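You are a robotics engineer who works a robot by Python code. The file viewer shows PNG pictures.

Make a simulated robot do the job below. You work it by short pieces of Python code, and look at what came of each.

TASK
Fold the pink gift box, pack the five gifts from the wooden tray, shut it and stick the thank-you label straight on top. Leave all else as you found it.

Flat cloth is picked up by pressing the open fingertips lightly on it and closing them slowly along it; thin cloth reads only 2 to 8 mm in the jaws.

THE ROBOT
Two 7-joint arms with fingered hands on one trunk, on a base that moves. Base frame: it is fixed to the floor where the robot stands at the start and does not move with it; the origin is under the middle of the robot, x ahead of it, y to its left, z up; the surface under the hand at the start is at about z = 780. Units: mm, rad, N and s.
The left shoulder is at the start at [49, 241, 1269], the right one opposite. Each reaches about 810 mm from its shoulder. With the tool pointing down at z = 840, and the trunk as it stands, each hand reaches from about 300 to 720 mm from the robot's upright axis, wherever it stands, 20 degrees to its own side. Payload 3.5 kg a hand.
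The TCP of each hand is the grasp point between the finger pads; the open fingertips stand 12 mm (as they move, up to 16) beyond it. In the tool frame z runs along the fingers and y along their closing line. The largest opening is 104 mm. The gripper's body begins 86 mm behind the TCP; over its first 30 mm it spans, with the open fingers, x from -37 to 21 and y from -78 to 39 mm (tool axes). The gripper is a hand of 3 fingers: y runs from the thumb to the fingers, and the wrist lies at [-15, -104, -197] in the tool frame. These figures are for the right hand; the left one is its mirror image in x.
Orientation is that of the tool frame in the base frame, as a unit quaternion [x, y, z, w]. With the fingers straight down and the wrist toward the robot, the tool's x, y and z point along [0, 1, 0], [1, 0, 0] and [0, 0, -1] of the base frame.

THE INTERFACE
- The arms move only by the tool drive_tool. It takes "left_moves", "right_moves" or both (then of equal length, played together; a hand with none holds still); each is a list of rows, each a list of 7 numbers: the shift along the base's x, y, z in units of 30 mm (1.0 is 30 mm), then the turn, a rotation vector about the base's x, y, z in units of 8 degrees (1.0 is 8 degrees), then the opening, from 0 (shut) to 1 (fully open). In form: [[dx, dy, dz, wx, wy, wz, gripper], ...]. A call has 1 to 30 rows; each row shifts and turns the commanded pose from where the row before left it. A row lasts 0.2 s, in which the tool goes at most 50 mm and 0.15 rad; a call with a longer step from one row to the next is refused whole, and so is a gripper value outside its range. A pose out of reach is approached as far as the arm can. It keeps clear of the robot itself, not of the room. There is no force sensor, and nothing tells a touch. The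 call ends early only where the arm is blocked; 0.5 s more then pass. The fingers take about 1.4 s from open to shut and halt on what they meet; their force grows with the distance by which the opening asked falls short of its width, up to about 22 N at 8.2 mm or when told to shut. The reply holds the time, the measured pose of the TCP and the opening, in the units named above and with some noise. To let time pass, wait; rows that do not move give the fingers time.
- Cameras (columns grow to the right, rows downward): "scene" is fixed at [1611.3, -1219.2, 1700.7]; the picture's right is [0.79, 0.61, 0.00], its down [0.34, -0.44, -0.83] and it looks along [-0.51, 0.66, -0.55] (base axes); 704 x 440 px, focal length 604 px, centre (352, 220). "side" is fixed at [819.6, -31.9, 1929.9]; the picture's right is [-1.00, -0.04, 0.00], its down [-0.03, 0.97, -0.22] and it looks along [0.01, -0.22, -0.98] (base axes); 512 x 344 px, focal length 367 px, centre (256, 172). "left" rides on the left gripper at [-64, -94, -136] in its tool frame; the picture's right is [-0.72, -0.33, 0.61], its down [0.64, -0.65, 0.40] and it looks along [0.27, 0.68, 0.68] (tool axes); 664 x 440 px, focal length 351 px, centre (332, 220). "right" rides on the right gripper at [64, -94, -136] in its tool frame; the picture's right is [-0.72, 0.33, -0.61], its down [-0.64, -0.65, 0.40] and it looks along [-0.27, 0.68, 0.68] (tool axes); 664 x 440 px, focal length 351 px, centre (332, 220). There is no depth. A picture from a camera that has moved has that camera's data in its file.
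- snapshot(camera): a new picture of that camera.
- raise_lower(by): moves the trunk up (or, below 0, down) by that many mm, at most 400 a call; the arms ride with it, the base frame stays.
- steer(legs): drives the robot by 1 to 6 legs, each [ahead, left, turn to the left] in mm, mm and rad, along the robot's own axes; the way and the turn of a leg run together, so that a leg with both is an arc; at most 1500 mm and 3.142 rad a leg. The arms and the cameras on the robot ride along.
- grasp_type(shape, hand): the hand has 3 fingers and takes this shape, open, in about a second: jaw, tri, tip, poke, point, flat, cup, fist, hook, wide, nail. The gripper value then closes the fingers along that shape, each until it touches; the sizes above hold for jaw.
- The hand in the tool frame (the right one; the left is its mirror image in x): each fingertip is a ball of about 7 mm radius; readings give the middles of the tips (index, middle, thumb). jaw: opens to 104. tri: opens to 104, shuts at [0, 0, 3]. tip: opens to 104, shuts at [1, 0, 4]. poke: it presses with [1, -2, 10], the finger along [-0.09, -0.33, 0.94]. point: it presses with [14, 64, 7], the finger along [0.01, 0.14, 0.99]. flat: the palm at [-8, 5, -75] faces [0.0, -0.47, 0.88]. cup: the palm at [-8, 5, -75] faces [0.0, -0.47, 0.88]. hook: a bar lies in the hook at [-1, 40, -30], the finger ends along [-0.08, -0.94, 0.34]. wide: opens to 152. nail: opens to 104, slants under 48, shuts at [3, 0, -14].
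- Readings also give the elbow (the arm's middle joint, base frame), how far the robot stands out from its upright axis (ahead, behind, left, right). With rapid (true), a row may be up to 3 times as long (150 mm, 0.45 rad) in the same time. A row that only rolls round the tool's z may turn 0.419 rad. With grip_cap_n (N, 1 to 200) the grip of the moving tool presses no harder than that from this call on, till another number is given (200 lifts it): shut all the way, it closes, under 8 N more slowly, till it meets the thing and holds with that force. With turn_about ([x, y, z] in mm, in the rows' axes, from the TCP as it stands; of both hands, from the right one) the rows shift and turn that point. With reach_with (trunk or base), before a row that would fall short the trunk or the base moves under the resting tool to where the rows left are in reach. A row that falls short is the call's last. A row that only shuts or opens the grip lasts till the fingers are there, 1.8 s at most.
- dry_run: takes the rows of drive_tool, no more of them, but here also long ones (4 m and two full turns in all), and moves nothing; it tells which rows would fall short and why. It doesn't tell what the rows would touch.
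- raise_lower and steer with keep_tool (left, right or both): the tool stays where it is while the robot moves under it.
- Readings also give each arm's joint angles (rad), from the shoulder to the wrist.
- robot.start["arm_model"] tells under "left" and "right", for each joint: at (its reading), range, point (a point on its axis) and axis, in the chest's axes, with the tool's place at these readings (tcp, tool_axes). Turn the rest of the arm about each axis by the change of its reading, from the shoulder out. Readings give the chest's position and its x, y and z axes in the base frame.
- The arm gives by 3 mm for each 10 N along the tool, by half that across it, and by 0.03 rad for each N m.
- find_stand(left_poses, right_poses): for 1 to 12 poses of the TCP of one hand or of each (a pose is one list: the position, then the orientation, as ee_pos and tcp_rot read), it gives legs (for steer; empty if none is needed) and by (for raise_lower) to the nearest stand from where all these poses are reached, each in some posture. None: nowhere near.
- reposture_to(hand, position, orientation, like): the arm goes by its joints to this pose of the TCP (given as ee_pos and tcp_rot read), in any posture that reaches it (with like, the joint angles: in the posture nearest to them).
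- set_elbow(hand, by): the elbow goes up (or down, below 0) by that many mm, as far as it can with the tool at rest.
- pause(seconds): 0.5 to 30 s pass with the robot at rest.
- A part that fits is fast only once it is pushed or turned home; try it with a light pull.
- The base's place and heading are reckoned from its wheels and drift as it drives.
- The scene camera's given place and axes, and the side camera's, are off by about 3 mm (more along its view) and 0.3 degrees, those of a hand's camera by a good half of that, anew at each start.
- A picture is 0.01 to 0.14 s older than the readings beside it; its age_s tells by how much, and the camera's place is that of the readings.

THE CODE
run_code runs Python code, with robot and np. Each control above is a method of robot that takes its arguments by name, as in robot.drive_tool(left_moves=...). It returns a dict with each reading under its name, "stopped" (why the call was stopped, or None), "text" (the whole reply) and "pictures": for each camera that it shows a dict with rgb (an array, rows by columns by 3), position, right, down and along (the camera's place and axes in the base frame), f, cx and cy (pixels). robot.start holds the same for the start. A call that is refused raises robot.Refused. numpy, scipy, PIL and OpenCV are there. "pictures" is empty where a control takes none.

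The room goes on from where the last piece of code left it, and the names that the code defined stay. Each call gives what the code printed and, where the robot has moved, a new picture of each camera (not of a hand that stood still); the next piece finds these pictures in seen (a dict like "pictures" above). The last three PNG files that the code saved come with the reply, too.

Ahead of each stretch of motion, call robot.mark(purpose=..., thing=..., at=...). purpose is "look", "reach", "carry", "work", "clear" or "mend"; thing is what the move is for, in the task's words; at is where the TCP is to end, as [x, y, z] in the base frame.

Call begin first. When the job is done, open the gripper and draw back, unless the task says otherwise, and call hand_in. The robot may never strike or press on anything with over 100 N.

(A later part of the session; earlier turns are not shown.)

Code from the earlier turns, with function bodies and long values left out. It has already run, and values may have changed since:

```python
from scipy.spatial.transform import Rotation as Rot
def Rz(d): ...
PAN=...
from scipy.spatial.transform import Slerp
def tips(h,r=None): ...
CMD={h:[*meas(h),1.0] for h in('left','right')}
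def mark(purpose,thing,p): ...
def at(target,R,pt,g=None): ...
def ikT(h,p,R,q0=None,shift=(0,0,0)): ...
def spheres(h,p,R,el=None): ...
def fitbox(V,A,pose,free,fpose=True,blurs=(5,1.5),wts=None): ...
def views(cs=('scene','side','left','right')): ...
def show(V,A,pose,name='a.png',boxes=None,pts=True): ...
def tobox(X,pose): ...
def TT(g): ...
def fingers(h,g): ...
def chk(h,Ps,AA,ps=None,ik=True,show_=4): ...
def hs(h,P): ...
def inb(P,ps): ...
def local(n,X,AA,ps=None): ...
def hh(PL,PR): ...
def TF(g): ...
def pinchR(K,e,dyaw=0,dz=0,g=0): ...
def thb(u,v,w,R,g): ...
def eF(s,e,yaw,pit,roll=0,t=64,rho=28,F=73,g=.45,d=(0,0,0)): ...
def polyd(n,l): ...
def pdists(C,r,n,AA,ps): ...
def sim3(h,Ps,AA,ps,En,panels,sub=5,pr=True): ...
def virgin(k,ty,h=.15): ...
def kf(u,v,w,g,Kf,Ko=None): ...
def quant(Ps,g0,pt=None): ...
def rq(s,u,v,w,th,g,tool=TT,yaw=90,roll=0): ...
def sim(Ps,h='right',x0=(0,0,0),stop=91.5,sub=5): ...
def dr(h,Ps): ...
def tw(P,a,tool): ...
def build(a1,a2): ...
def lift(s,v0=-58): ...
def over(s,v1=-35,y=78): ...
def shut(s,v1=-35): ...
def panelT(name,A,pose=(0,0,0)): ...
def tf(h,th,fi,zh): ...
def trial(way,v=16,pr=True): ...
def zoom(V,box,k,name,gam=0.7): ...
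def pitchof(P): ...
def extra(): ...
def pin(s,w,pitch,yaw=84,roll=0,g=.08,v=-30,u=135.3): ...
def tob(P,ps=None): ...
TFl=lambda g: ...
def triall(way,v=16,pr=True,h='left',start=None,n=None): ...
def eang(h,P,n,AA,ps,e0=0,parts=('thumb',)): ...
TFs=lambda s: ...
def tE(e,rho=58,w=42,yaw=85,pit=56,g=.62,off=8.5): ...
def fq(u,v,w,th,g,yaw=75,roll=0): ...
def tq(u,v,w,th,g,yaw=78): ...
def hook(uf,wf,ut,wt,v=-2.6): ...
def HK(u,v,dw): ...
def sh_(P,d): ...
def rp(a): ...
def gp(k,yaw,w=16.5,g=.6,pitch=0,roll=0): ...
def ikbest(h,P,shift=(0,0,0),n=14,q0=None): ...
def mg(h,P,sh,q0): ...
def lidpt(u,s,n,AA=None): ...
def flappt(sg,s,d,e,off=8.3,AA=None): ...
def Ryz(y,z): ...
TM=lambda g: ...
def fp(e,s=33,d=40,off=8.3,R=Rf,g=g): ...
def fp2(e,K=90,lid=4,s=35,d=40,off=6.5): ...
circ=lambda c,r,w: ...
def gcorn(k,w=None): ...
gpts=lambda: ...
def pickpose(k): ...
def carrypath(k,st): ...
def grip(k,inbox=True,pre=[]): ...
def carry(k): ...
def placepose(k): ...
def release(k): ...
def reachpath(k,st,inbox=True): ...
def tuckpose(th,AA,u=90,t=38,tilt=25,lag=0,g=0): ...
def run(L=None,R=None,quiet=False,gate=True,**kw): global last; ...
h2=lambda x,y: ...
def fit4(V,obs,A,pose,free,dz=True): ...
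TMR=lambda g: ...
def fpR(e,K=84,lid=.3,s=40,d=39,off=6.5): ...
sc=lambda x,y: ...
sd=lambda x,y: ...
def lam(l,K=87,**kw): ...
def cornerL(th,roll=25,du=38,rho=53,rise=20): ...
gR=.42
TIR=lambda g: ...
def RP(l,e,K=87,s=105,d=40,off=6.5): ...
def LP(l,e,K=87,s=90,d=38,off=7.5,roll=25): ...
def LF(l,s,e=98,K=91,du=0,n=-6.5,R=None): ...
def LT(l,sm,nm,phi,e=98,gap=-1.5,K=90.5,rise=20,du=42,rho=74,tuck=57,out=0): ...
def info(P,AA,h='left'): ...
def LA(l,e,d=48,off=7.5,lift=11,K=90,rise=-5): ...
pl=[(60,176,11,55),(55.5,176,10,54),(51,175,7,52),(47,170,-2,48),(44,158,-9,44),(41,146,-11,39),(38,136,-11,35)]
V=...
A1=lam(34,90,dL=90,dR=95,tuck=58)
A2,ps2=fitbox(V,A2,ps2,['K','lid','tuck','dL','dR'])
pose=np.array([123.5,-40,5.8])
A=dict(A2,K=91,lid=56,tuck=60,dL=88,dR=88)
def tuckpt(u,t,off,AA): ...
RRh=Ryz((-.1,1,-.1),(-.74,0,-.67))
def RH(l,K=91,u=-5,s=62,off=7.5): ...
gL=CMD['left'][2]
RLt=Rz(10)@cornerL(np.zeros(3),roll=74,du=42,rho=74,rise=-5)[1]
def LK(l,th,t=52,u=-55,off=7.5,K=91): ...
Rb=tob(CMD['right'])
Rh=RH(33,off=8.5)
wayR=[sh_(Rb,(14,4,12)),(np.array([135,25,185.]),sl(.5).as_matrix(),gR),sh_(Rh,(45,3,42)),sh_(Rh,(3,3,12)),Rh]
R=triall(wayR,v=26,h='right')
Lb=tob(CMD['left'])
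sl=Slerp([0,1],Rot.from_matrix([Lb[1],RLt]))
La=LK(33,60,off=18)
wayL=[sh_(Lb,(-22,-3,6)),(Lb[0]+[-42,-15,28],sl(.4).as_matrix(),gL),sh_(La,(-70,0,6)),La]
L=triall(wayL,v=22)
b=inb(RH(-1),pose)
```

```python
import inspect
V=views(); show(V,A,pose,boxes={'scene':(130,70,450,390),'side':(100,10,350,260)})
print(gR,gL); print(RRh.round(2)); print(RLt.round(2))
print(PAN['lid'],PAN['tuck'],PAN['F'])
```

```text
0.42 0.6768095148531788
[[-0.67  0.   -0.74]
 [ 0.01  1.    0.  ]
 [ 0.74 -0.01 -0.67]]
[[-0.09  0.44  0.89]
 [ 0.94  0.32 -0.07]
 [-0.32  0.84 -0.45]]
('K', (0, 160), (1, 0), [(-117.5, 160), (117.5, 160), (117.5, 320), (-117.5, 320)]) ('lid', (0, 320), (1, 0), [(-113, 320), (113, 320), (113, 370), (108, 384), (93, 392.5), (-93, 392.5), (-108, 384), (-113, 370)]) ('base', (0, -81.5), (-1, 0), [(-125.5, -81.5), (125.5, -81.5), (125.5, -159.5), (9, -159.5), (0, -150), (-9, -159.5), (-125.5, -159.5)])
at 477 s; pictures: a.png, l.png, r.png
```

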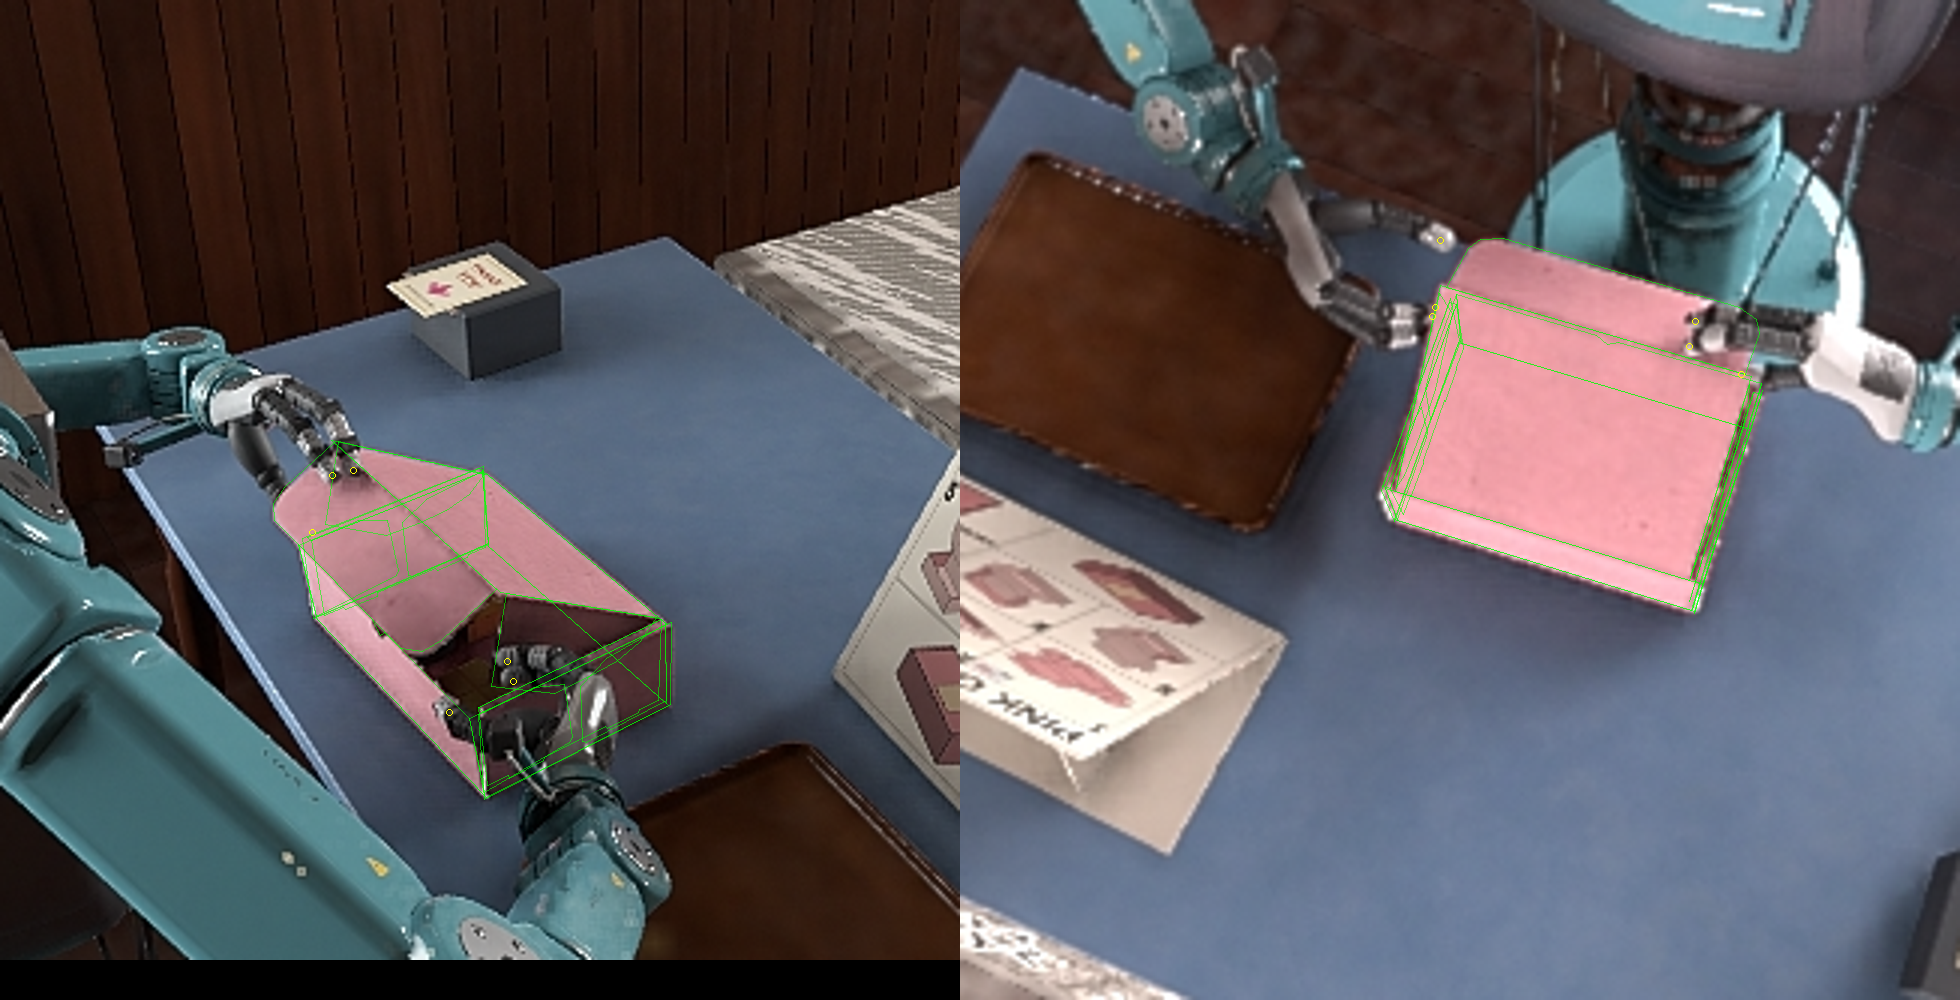

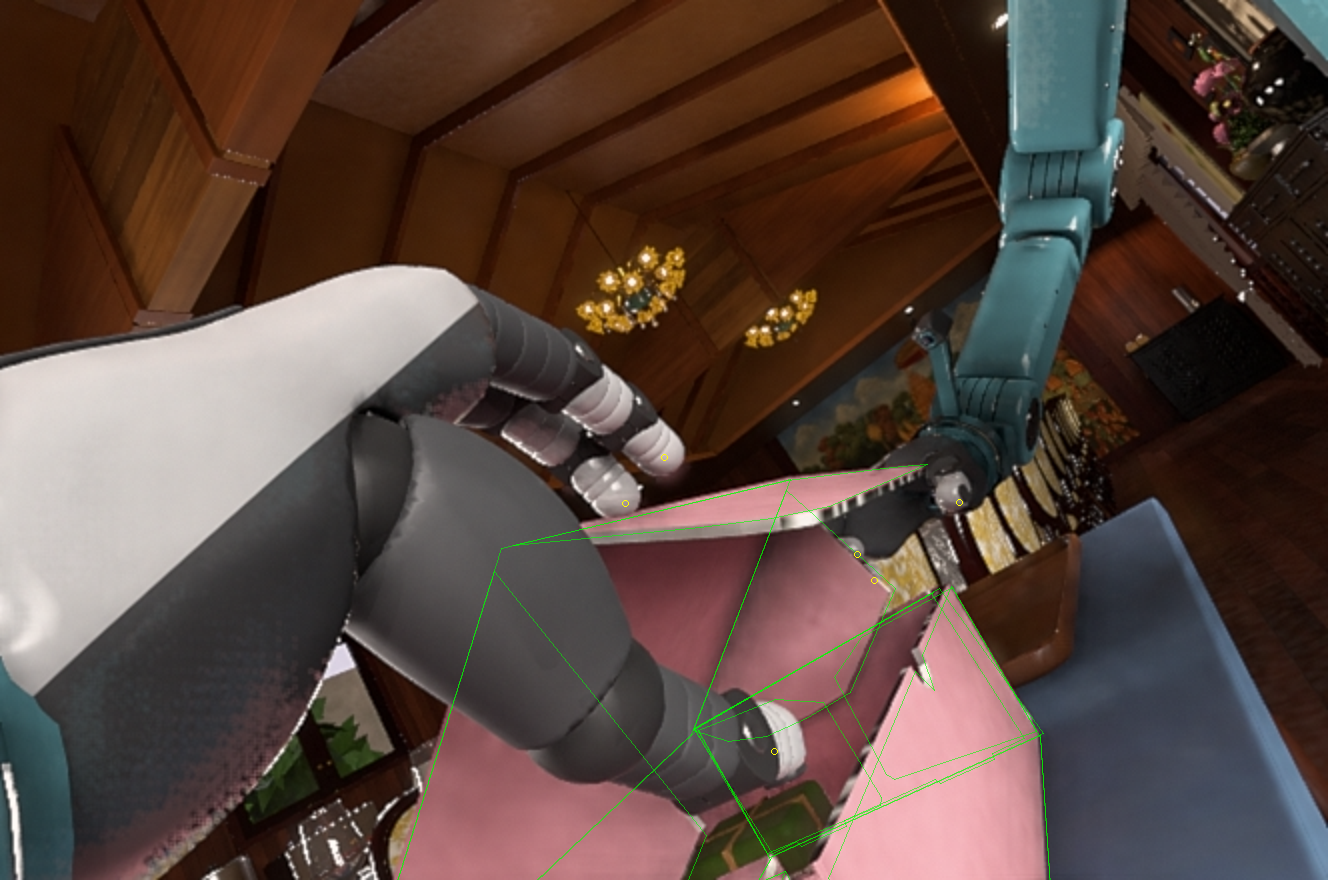

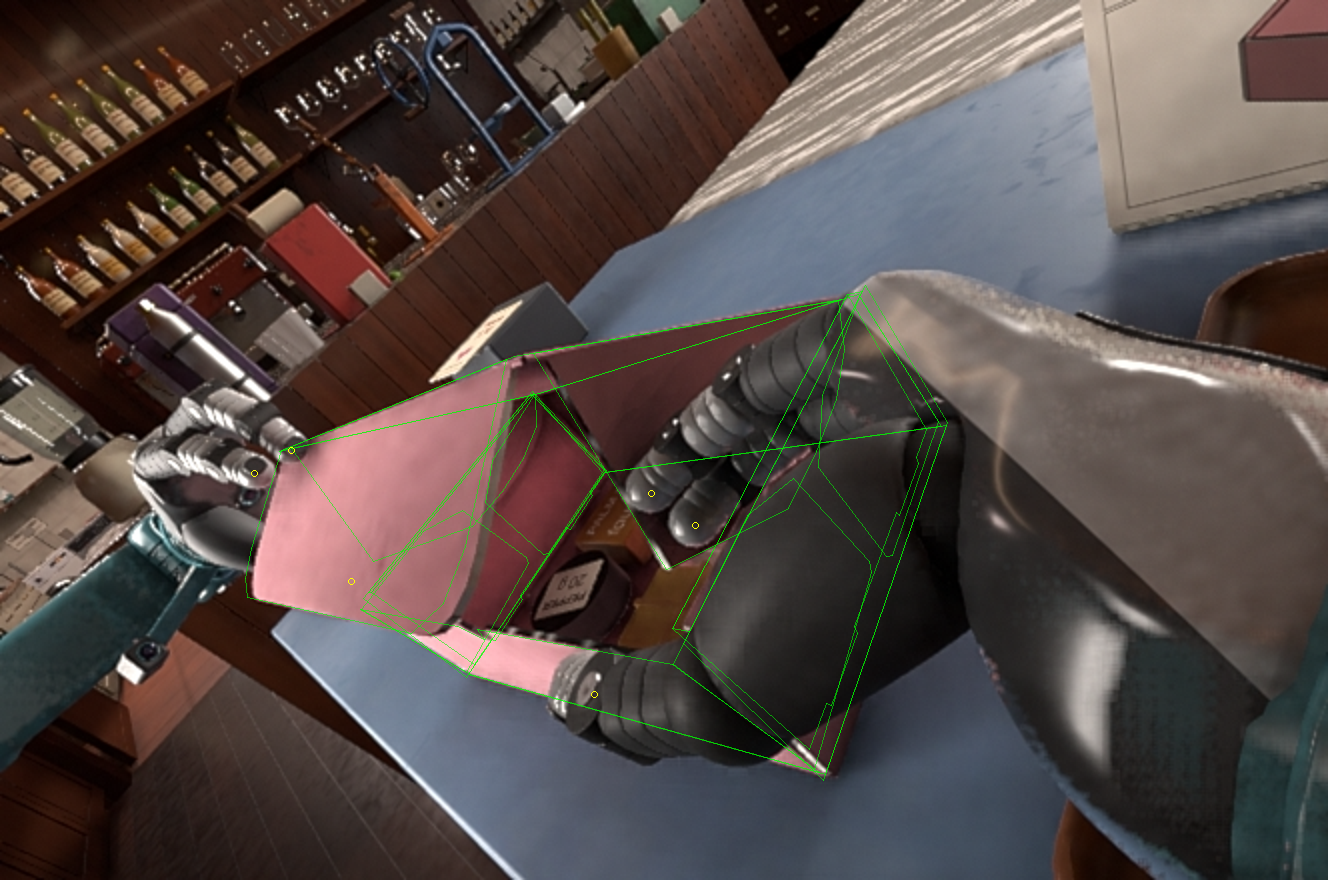

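```python
print(len(R),len(L))
for P in R[::2]+[R[-1]]: print(tob(P)[0].round(), P[2])
for P in L: print('L',tob(P)[0].round(), round(P[2],2), tobox(P[0]+P[1]@TT(P[2]),pose).round())
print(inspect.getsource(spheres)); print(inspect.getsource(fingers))
def clr(h,Pb,AA,names=None):
    k,C,r=hs(h,Pb); o={}
    for n in (names or PAN):
        d,_=pdists(C,r,n,AA,(0,0,0))
        for kk in set(k):
            m=d[k==kk].min()
            if m<25: o[(kk,n)]=round(float(m))
    return sorted(o.items(),key=lambda x:x[1])
RLt0=RLt.copy()
for yaw in (0,10,15,20):
  for dro in (0,10):
    RLt=Rz(yaw)@Rot.from_euler('x',dro,degrees=True).as_matrix()@RLt0
    print(yaw,dro)
    for l,th,t in((33,60,52),(33,104,52),(27,100,50),(21,98,42)):
        P=LK(l,th,t); q,e,er,el=ikT('left',*inb(P,pose)[:2])
        print('   ',l,th,round(e),q.round(1),[(a,b,c) for (a,b),c in clr('left',P,lam(l,91,tuck=th),['lid','tuck','F','SL'])][:5],hh(inb(P,pose),inb(RH(l),pose)))
RLt=RLt0.copy()
```

```text
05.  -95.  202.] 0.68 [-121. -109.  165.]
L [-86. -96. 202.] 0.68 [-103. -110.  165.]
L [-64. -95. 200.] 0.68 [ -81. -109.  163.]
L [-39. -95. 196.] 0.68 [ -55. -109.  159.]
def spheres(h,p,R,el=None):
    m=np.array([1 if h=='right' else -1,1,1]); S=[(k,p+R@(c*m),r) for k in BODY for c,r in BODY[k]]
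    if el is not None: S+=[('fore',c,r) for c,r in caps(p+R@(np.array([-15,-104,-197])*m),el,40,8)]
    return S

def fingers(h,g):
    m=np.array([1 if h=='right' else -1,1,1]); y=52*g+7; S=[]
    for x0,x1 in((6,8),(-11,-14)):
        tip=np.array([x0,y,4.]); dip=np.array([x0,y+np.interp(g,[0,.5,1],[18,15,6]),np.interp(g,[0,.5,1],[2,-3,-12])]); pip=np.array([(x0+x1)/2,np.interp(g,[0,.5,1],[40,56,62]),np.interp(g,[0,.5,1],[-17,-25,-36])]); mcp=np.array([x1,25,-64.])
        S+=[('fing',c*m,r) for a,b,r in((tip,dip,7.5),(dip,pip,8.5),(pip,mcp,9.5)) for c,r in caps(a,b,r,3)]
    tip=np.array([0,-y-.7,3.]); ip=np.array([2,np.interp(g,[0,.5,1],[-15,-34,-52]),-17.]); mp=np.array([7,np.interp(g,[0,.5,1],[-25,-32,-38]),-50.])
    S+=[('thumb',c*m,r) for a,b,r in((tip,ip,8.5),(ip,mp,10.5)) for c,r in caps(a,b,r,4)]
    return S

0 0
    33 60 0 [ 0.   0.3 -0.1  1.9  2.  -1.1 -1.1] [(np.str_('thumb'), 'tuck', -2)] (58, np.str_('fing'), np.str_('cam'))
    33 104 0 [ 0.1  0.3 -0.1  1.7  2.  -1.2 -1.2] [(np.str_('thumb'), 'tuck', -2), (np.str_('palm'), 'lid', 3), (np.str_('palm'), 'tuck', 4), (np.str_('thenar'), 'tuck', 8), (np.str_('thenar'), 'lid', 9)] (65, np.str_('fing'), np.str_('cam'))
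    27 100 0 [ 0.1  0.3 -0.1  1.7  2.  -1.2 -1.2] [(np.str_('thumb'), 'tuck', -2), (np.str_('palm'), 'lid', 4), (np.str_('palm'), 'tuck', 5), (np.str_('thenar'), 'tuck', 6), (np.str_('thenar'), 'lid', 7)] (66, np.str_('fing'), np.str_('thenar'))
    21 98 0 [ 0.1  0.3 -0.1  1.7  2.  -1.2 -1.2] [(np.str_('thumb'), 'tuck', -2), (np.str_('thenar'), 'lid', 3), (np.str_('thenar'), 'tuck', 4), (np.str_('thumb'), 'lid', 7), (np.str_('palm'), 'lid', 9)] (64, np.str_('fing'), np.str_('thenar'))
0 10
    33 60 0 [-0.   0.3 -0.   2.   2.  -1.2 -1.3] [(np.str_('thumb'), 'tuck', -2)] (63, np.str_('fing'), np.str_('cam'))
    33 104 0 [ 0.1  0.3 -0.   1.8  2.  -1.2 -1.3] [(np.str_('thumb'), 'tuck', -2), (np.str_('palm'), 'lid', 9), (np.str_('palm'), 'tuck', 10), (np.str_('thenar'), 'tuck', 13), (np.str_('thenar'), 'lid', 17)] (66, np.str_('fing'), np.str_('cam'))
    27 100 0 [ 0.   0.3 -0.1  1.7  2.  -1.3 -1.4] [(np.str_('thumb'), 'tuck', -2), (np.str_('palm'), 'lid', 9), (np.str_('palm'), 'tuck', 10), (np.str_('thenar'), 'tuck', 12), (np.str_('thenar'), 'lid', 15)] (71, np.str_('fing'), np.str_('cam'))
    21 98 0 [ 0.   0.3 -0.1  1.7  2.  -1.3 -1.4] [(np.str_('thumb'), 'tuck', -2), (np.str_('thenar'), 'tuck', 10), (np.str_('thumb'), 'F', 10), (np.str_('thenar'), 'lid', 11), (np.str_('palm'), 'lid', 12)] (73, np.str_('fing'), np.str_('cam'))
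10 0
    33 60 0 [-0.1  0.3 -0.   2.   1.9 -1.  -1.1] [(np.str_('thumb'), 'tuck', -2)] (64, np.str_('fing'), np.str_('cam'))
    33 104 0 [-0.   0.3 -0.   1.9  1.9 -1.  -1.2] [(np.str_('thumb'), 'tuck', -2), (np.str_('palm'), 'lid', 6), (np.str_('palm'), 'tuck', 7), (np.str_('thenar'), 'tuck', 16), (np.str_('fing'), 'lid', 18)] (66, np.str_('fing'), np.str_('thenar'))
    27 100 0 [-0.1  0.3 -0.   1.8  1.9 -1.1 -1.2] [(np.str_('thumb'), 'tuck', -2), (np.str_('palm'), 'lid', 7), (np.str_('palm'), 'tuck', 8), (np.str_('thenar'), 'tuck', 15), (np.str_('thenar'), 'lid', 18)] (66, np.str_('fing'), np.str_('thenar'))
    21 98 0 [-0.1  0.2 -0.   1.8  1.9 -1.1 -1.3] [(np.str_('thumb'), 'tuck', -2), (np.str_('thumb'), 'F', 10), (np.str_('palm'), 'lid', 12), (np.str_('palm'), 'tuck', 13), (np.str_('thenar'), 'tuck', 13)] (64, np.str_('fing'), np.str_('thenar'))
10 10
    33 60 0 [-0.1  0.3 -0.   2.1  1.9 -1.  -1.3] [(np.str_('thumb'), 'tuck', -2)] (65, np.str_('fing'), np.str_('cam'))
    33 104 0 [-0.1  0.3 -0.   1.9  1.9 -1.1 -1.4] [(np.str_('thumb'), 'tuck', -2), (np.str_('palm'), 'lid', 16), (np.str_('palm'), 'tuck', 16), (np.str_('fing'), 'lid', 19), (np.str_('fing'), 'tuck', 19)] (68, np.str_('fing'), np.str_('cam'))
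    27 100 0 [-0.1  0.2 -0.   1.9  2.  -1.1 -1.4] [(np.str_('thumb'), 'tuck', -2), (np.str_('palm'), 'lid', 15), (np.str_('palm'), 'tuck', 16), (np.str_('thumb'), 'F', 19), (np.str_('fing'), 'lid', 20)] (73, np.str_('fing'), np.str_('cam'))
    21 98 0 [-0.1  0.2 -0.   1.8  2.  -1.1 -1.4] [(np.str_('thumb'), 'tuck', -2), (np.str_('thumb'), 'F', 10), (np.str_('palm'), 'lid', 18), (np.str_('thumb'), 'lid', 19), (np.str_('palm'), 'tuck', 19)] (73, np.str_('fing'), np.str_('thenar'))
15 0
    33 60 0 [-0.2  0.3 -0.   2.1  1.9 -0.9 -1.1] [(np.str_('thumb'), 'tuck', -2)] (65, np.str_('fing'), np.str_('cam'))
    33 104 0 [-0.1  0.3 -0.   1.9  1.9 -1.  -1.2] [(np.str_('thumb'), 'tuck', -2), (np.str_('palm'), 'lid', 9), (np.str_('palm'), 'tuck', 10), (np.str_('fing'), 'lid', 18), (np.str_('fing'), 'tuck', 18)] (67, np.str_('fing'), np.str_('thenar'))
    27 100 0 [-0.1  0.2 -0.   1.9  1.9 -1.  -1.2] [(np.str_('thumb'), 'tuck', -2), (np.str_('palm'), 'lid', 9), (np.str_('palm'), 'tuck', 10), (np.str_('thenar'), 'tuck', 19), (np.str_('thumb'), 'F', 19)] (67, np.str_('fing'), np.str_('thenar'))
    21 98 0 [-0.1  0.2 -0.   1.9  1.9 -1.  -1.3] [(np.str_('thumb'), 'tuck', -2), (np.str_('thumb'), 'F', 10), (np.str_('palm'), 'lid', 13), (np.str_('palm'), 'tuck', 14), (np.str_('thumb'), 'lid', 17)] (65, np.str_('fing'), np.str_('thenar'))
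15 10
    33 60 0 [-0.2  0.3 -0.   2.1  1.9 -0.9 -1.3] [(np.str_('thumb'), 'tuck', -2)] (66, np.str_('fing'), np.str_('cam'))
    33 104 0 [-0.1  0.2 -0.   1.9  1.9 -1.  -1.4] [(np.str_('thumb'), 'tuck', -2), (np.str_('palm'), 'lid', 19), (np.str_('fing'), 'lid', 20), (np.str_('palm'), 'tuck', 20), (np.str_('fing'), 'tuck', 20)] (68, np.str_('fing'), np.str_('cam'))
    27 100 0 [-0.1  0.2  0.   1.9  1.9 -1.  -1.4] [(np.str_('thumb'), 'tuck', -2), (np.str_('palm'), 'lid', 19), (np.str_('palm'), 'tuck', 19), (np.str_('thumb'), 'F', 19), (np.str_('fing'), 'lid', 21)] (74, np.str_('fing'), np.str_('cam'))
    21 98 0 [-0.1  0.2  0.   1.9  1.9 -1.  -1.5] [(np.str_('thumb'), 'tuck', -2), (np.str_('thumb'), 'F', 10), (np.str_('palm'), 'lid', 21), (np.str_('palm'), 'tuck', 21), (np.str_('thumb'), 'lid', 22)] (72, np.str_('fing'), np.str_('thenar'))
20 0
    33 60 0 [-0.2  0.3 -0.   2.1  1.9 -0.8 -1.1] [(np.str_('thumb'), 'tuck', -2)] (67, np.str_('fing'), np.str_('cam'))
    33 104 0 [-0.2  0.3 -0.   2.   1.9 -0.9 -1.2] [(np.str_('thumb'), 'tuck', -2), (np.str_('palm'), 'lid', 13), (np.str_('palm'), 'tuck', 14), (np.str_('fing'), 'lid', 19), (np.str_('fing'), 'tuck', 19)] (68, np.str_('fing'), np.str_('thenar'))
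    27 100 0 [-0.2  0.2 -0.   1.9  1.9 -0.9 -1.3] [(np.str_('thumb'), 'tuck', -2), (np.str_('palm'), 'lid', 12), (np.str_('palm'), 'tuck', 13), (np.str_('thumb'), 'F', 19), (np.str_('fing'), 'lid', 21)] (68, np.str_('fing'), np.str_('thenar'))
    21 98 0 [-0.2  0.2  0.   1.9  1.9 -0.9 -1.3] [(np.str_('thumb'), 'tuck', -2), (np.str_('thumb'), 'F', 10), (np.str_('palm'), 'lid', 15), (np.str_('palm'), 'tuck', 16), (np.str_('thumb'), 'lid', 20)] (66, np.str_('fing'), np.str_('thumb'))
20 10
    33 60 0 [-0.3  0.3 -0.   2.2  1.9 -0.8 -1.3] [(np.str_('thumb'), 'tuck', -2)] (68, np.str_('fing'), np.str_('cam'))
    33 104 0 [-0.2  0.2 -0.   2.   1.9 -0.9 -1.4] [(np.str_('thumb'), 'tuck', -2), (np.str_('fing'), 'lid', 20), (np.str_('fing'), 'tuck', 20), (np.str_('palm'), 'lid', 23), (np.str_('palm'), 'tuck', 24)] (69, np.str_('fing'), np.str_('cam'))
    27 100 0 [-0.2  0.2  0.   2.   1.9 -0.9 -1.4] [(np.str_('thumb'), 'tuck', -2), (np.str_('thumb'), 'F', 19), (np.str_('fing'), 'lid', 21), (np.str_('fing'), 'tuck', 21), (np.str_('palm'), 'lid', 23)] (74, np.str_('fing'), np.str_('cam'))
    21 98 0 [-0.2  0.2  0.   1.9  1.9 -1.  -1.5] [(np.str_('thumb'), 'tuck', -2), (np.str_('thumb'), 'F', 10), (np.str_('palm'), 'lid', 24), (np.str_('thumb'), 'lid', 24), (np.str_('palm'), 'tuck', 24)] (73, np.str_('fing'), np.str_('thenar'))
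at 477 s; pictures: none, as the robot has not moved
```

```python
RLt=Rz(10)@Rot.from_euler('x',10,degrees=True).as_matrix()@RLt0
chk('right',R,A)
print([hh(tuple(CMD['left']),P) for P in R[-3:]], dr('right',R))
print(tobox(R[-1][0]+R[-1][1]@TT(gR),pose), local('lid',R[-1][0]+R[-1][1]@TT(gR),A))
mark('reach','lid of the pink gift box',R[-1][0])
ok=run(R=R)
print(local('lid',tips('right'),A).round(1), local('lid',tips('left'),A).round(1))
V=views(); show(V,A,pose,boxes={'scene':(130,70,450,390),'side':(100,10,350,260)})
```

```text
chk right 12 ikerr 0 [('thumb', 'lid', -1, '@11'), ('fing', 'dR', 15, '@0'), ('fing', 'lid', 17, '@1'), ('thumb', 'dR', 25, '@3')]
[(121, np.str_('fing'), np.str_('thumb')), (108, np.str_('fing'), np.str_('thumb')), (106, np.str_('fing'), np.str_('thumb'))] every row is in reach
[ -5.    32.76 120.38] [ -5.  222.   -8.5]
right p [115.3  22.6 123.4] err [0.7 0.9 1.2] rot [-0.4 -0.2 -0.1] w 44.1 q [ 1.52  0.41 -2.01  1.67  0.14 -0.42  2.54]
   tips [[106.5, 50.3, 124.9], [116.6, 52.2, 112.3], [114.8, -5.0, 122.4]] tool [[5.5, 28.4, 3.3], [-10.7, 29.5, 4.2], [1.1, -27.4, 3.2]] elb [ 512. -147.  379.]
[[ -7.8 175.1 -44.3]
 [  2.5 167.5 -34.2]
 [ -5.2 220.6 -11.8]] [[ -66.4  343.4   10.4]
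 [ -67.2  329.1    1.3]
 [-108.2  306.3   74.7]]
at 480 s; pictures: scene, right, side, a.png, l.png, r.png
```

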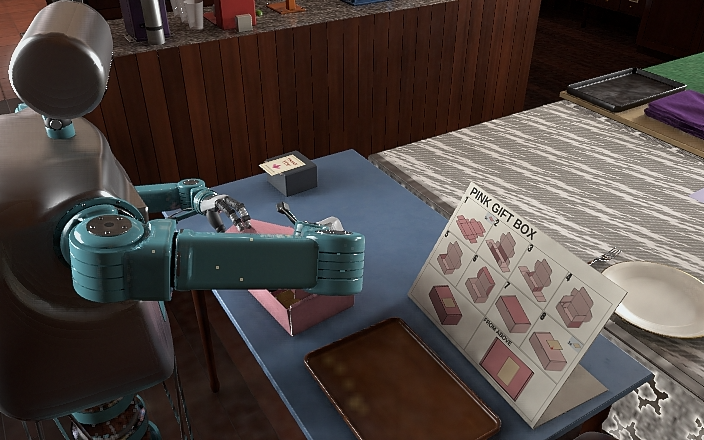

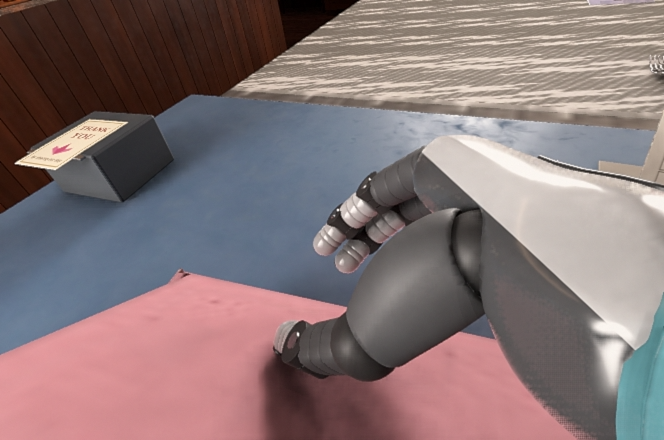

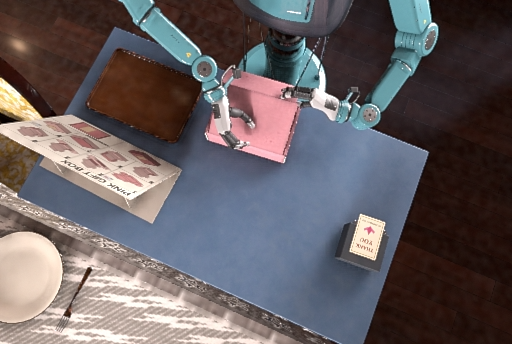

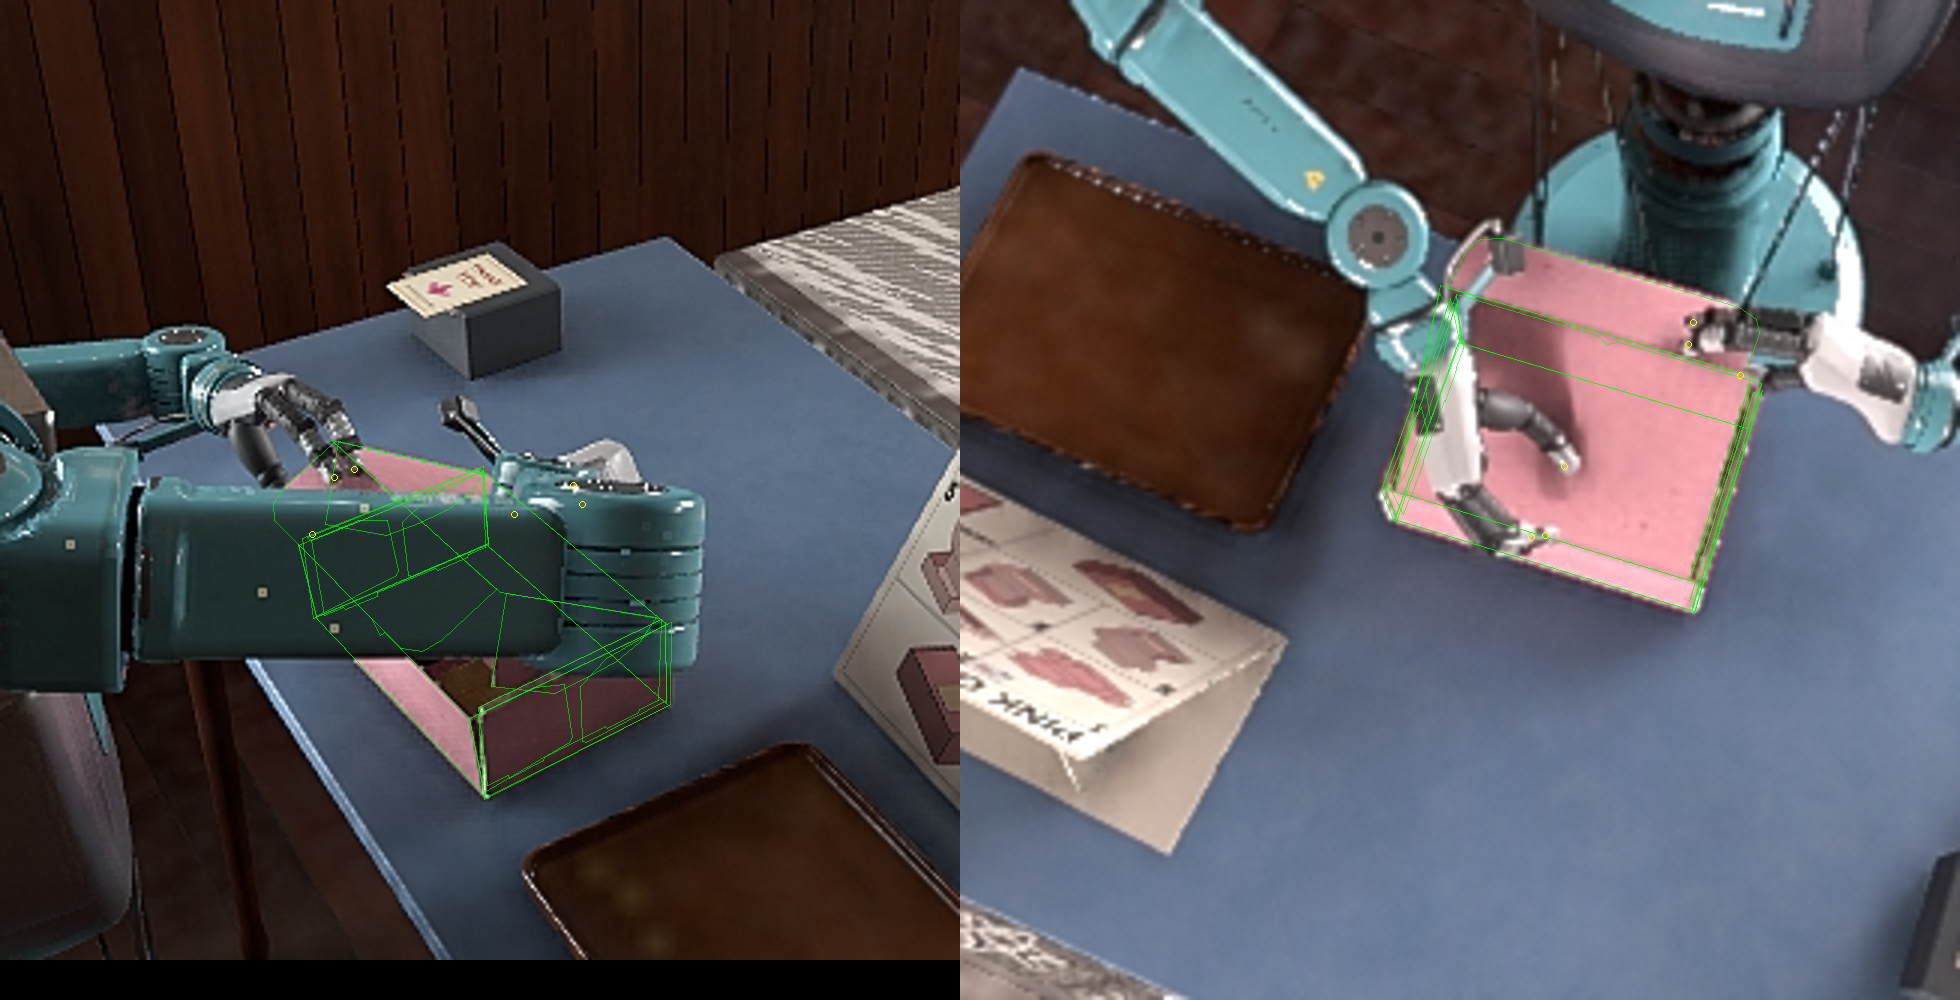

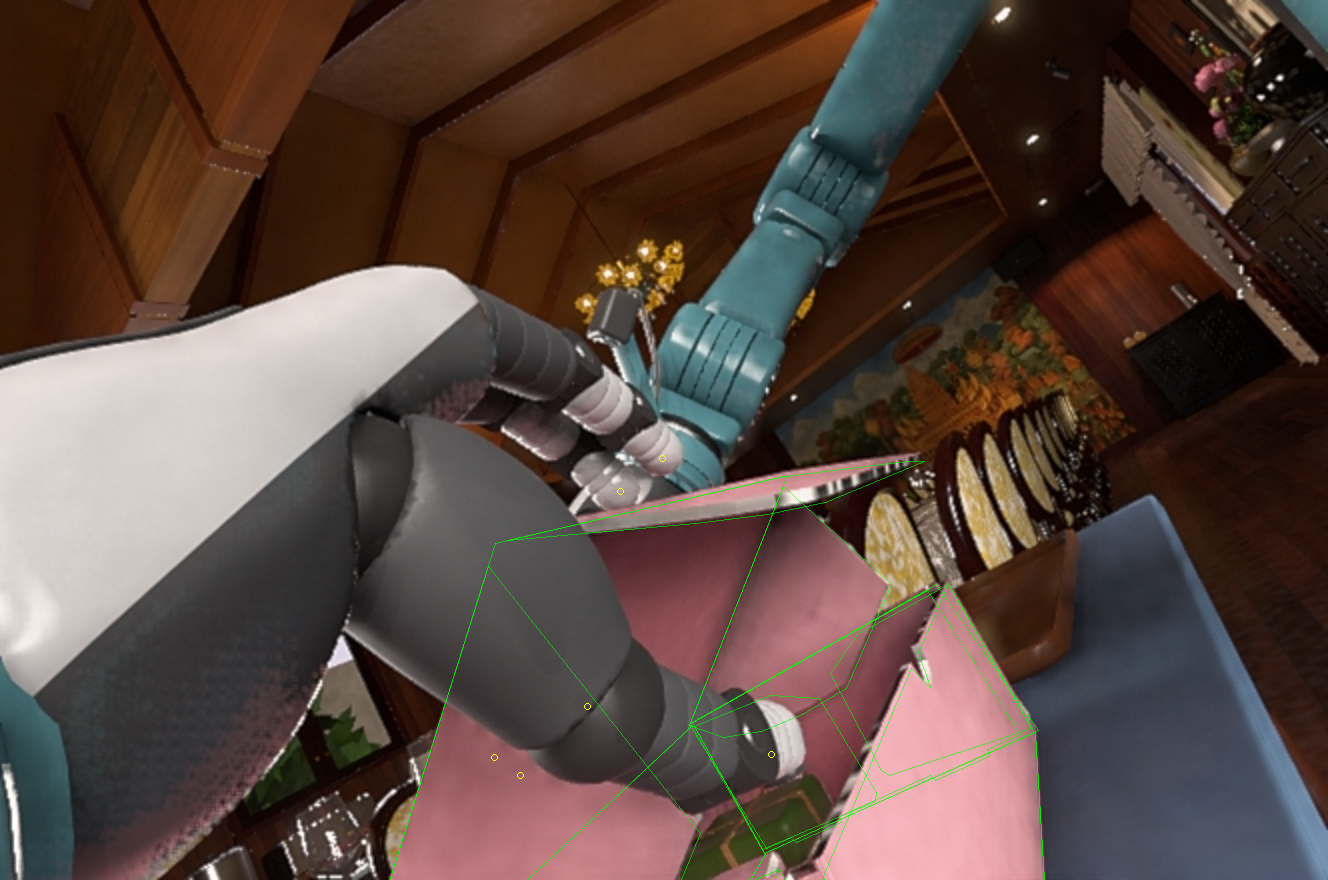

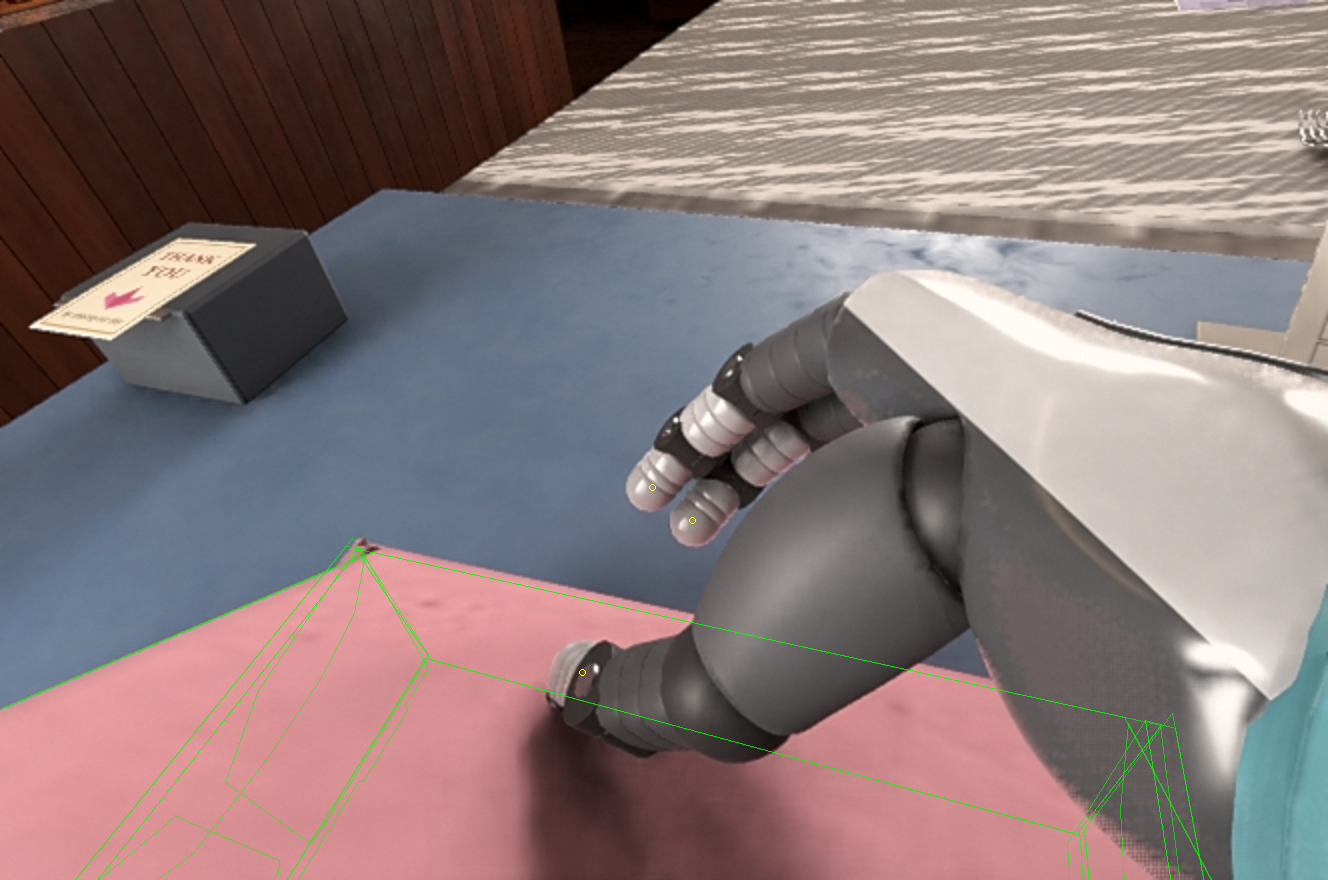

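```python
for P in L: print('L',tob(P)[0].round(), round(P[2],2), tobox(P[0]+P[1]@TT(P[2]),pose).round())
P0=tob(tuple(CMD['left'])); gL=P0[2]
th0=P0[0]+P0[1]@TT(gL); print(th0, gL)
def mid(Ra,Rb,f): return Slerp([0,1],Rot.from_matrix([Ra,Rb]))(f).as_matrix()
Pe=LK(33,60,off=16); print(Pe[0]+Pe[1]@TT(gL))
way=[at(th0+[-26,-1,4],P0[1],TT(gL),gL), at((-140,-103,128),mid(P0[1],RLt,.4),TT(gL),gL), at((-122,-112,163),mid(P0[1],RLt,.8),TT(gL),gL), at((-88,-110,164),RLt,TT(gL),gL), Pe]
L=triall(way,v=22)
chk('left',L,A)
for P in L: print(tobox(P[0]+P[1]@TT(P[2]),pose).round(), clr('left',tob(P),A,['lid','tuck','dL','SL','F'])[:3])
```

```text
L [-112.  -79.  140.] 0.68 [-130.  -85.  102.]
L [-129.  -88.  153.] 0.68 [-147.  -96.  115.]
L [-132.  -92.  172.] 0.68 [-149. -102.  133.]
L [-120.  -93.  195.] 0.68 [-137. -106.  157.]
L [-105.  -95.  202.] 0.68 [-121. -109.  165.]
L [-86. -96. 202.] 0.68 [-103. -110.  165.]
L [-64. -95. 200.] 0.68 [ -81. -109.  163.]
L [-39. -95. 196.] 0.68 [ -55. -109.  159.]
[-109.31  -81.89   96.25] 0.6768095148531788
[ -55.   -107.65  157.28]
8 [(0, 0.1, 2.1, -1.5), (0, 0.2, 2.0, -1.3), (0, 0.1, 1.9, -1.2)] (0, 0.0, 1.9, -1.2)
    every row is in reach
 chk left 8 ikerr 0 [('fing', 'tuck', -2, '@0'), ('fing', 'lid', 5, '@0'), ('thumb', 'tuck', 7, '@7'), ('thumb', 'SL', 10, '@0'), ('thumb', 'dL', 25, '@0')]
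[-133.  -82.   99.] [((np.str_('fing'), 'lid'), -1), ((np.str_('fing'), 'tuck'), -1), ((np.str_('thumb'), 'SL'), 10)]
[-138.  -92.  110.] [((np.str_('fing'), 'tuck'), 12), ((np.str_('fing'), 'lid'), 13), ((np.str_('thumb'), 'SL'), 23)]
[-140. -104.  130.] [((np.str_('thumb'), 'tuck'), 21)]
[-132. -109.  153.] [((np.str_('thumb'), 'tuck'), 14)]
[-119. -112.  163.] [((np.str_('thumb'), 'tuck'), 15)]
[ -97. -111.  164.] [((np.str_('thumb'), 'tuck'), 14)]
[ -75. -109.  163.] [((np.str_('thumb'), 'tuck'), 12)]
[ -55. -108.  157.] [((np.str_('thumb'), 'tuck'), 7)]
at 480 s; pictures: scene, side
```

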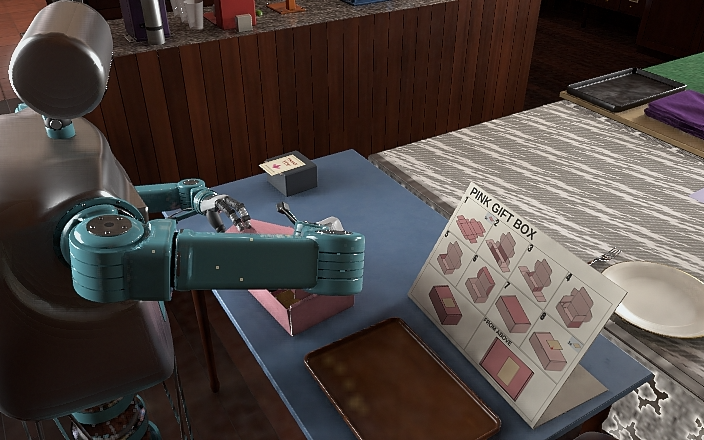

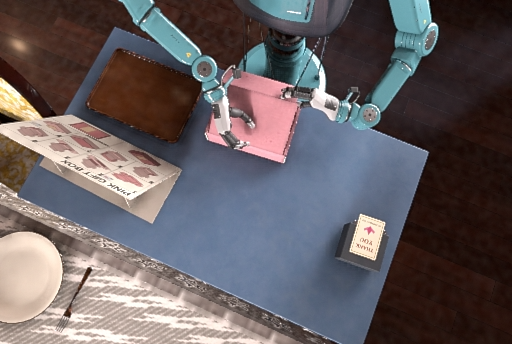

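```python
Pe=LK(33,60,off=18)
way=[at(th0+[-6,-1,9],P0[1],TT(gL),gL),at(th0+[-28,-4,13],P0[1],TT(gL),gL), at((-141,-103,130),mid(P0[1],RLt,.4),TT(gL),gL), at((-124,-113,165),mid(P0[1],RLt,.8),TT(gL),gL), at((-88,-111,166),RLt,TT(gL),gL), Pe]
L=triall(way,v=22)
chk('left',L,A)
R=[inb(RH(33,off=5.0),pose)]
mark('reach','tuck flap of the pink gift box',L[-1][0])
ok=run(L=[tuple(CMD['left'])]+L,R=R)
print(local('lid',tips('right'),A).round(1), local('tuck',tips('left'),A).round(1))
V=views(); show(V,A,pose,boxes={'scene':(130,70,450,390),'side':(100,10,350,260)})
```

```text
8 [(0, 0.1, 2.1, -1.4), (0, 0.3, 2.0, -1.2), (0, 0.1, 1.9, -1.2)] (0, 0.0, 1.9, -1.2)
    every row is in reach
 chk left 8 ikerr 0 [('fing', 'tuck', 7, '@0'), ('thumb', 'tuck', 9, '@7'), ('thumb', 'dL', 12, '@0'), ('fing', 'lid', 19, '@0')]
left p [  98.2 -141.9  198.9] err [4.7 0.1 0.8] rot [0.1 0.3 0.2] w 69.4 q [-0.1   0.63 -0.24  2.12  2.22 -0.69 -1.45]
   tips [[119.2, -134.8, 234.8], [114.1, -118.8, 233.1], [83.7, -153.1, 159.5]] tool [[-6.1, 41.6, 3.3], [10.7, 42.7, 3.9], [0.5, -43.4, 2.8]] elb [-234. -460.  189.]
right p [114.1  19.8 120.2] err [-0.7 -0.1  0.9] rot [-0.4 -0.3 -0.4] w 46.2 q [ 1.51  0.41 -2.    1.67  0.13 -0.43  2.54]
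   tips [[105.4, 47.5, 121.7], [115.5, 49.4, 109.1], [114.8, -10.9, 119.1]] tool [[5.5, 28.4, 3.3], [-10.7, 29.5, 4.2], [0.2, -30.6, 2.5]] elb [ 514. -147.  375.]
[[ -9.2 175.6 -40.2]
 [  1.1 168.1 -30.1]
 [ -5.7 223.7  -5.8]] [[-13.9 324.5 -78.8]
 [-17.3 310.7 -69.8]
 [-51.  371.8 -18.3]]
at 482 s; pictures: scene, right, left, side, a.png, l.png, r.png
```

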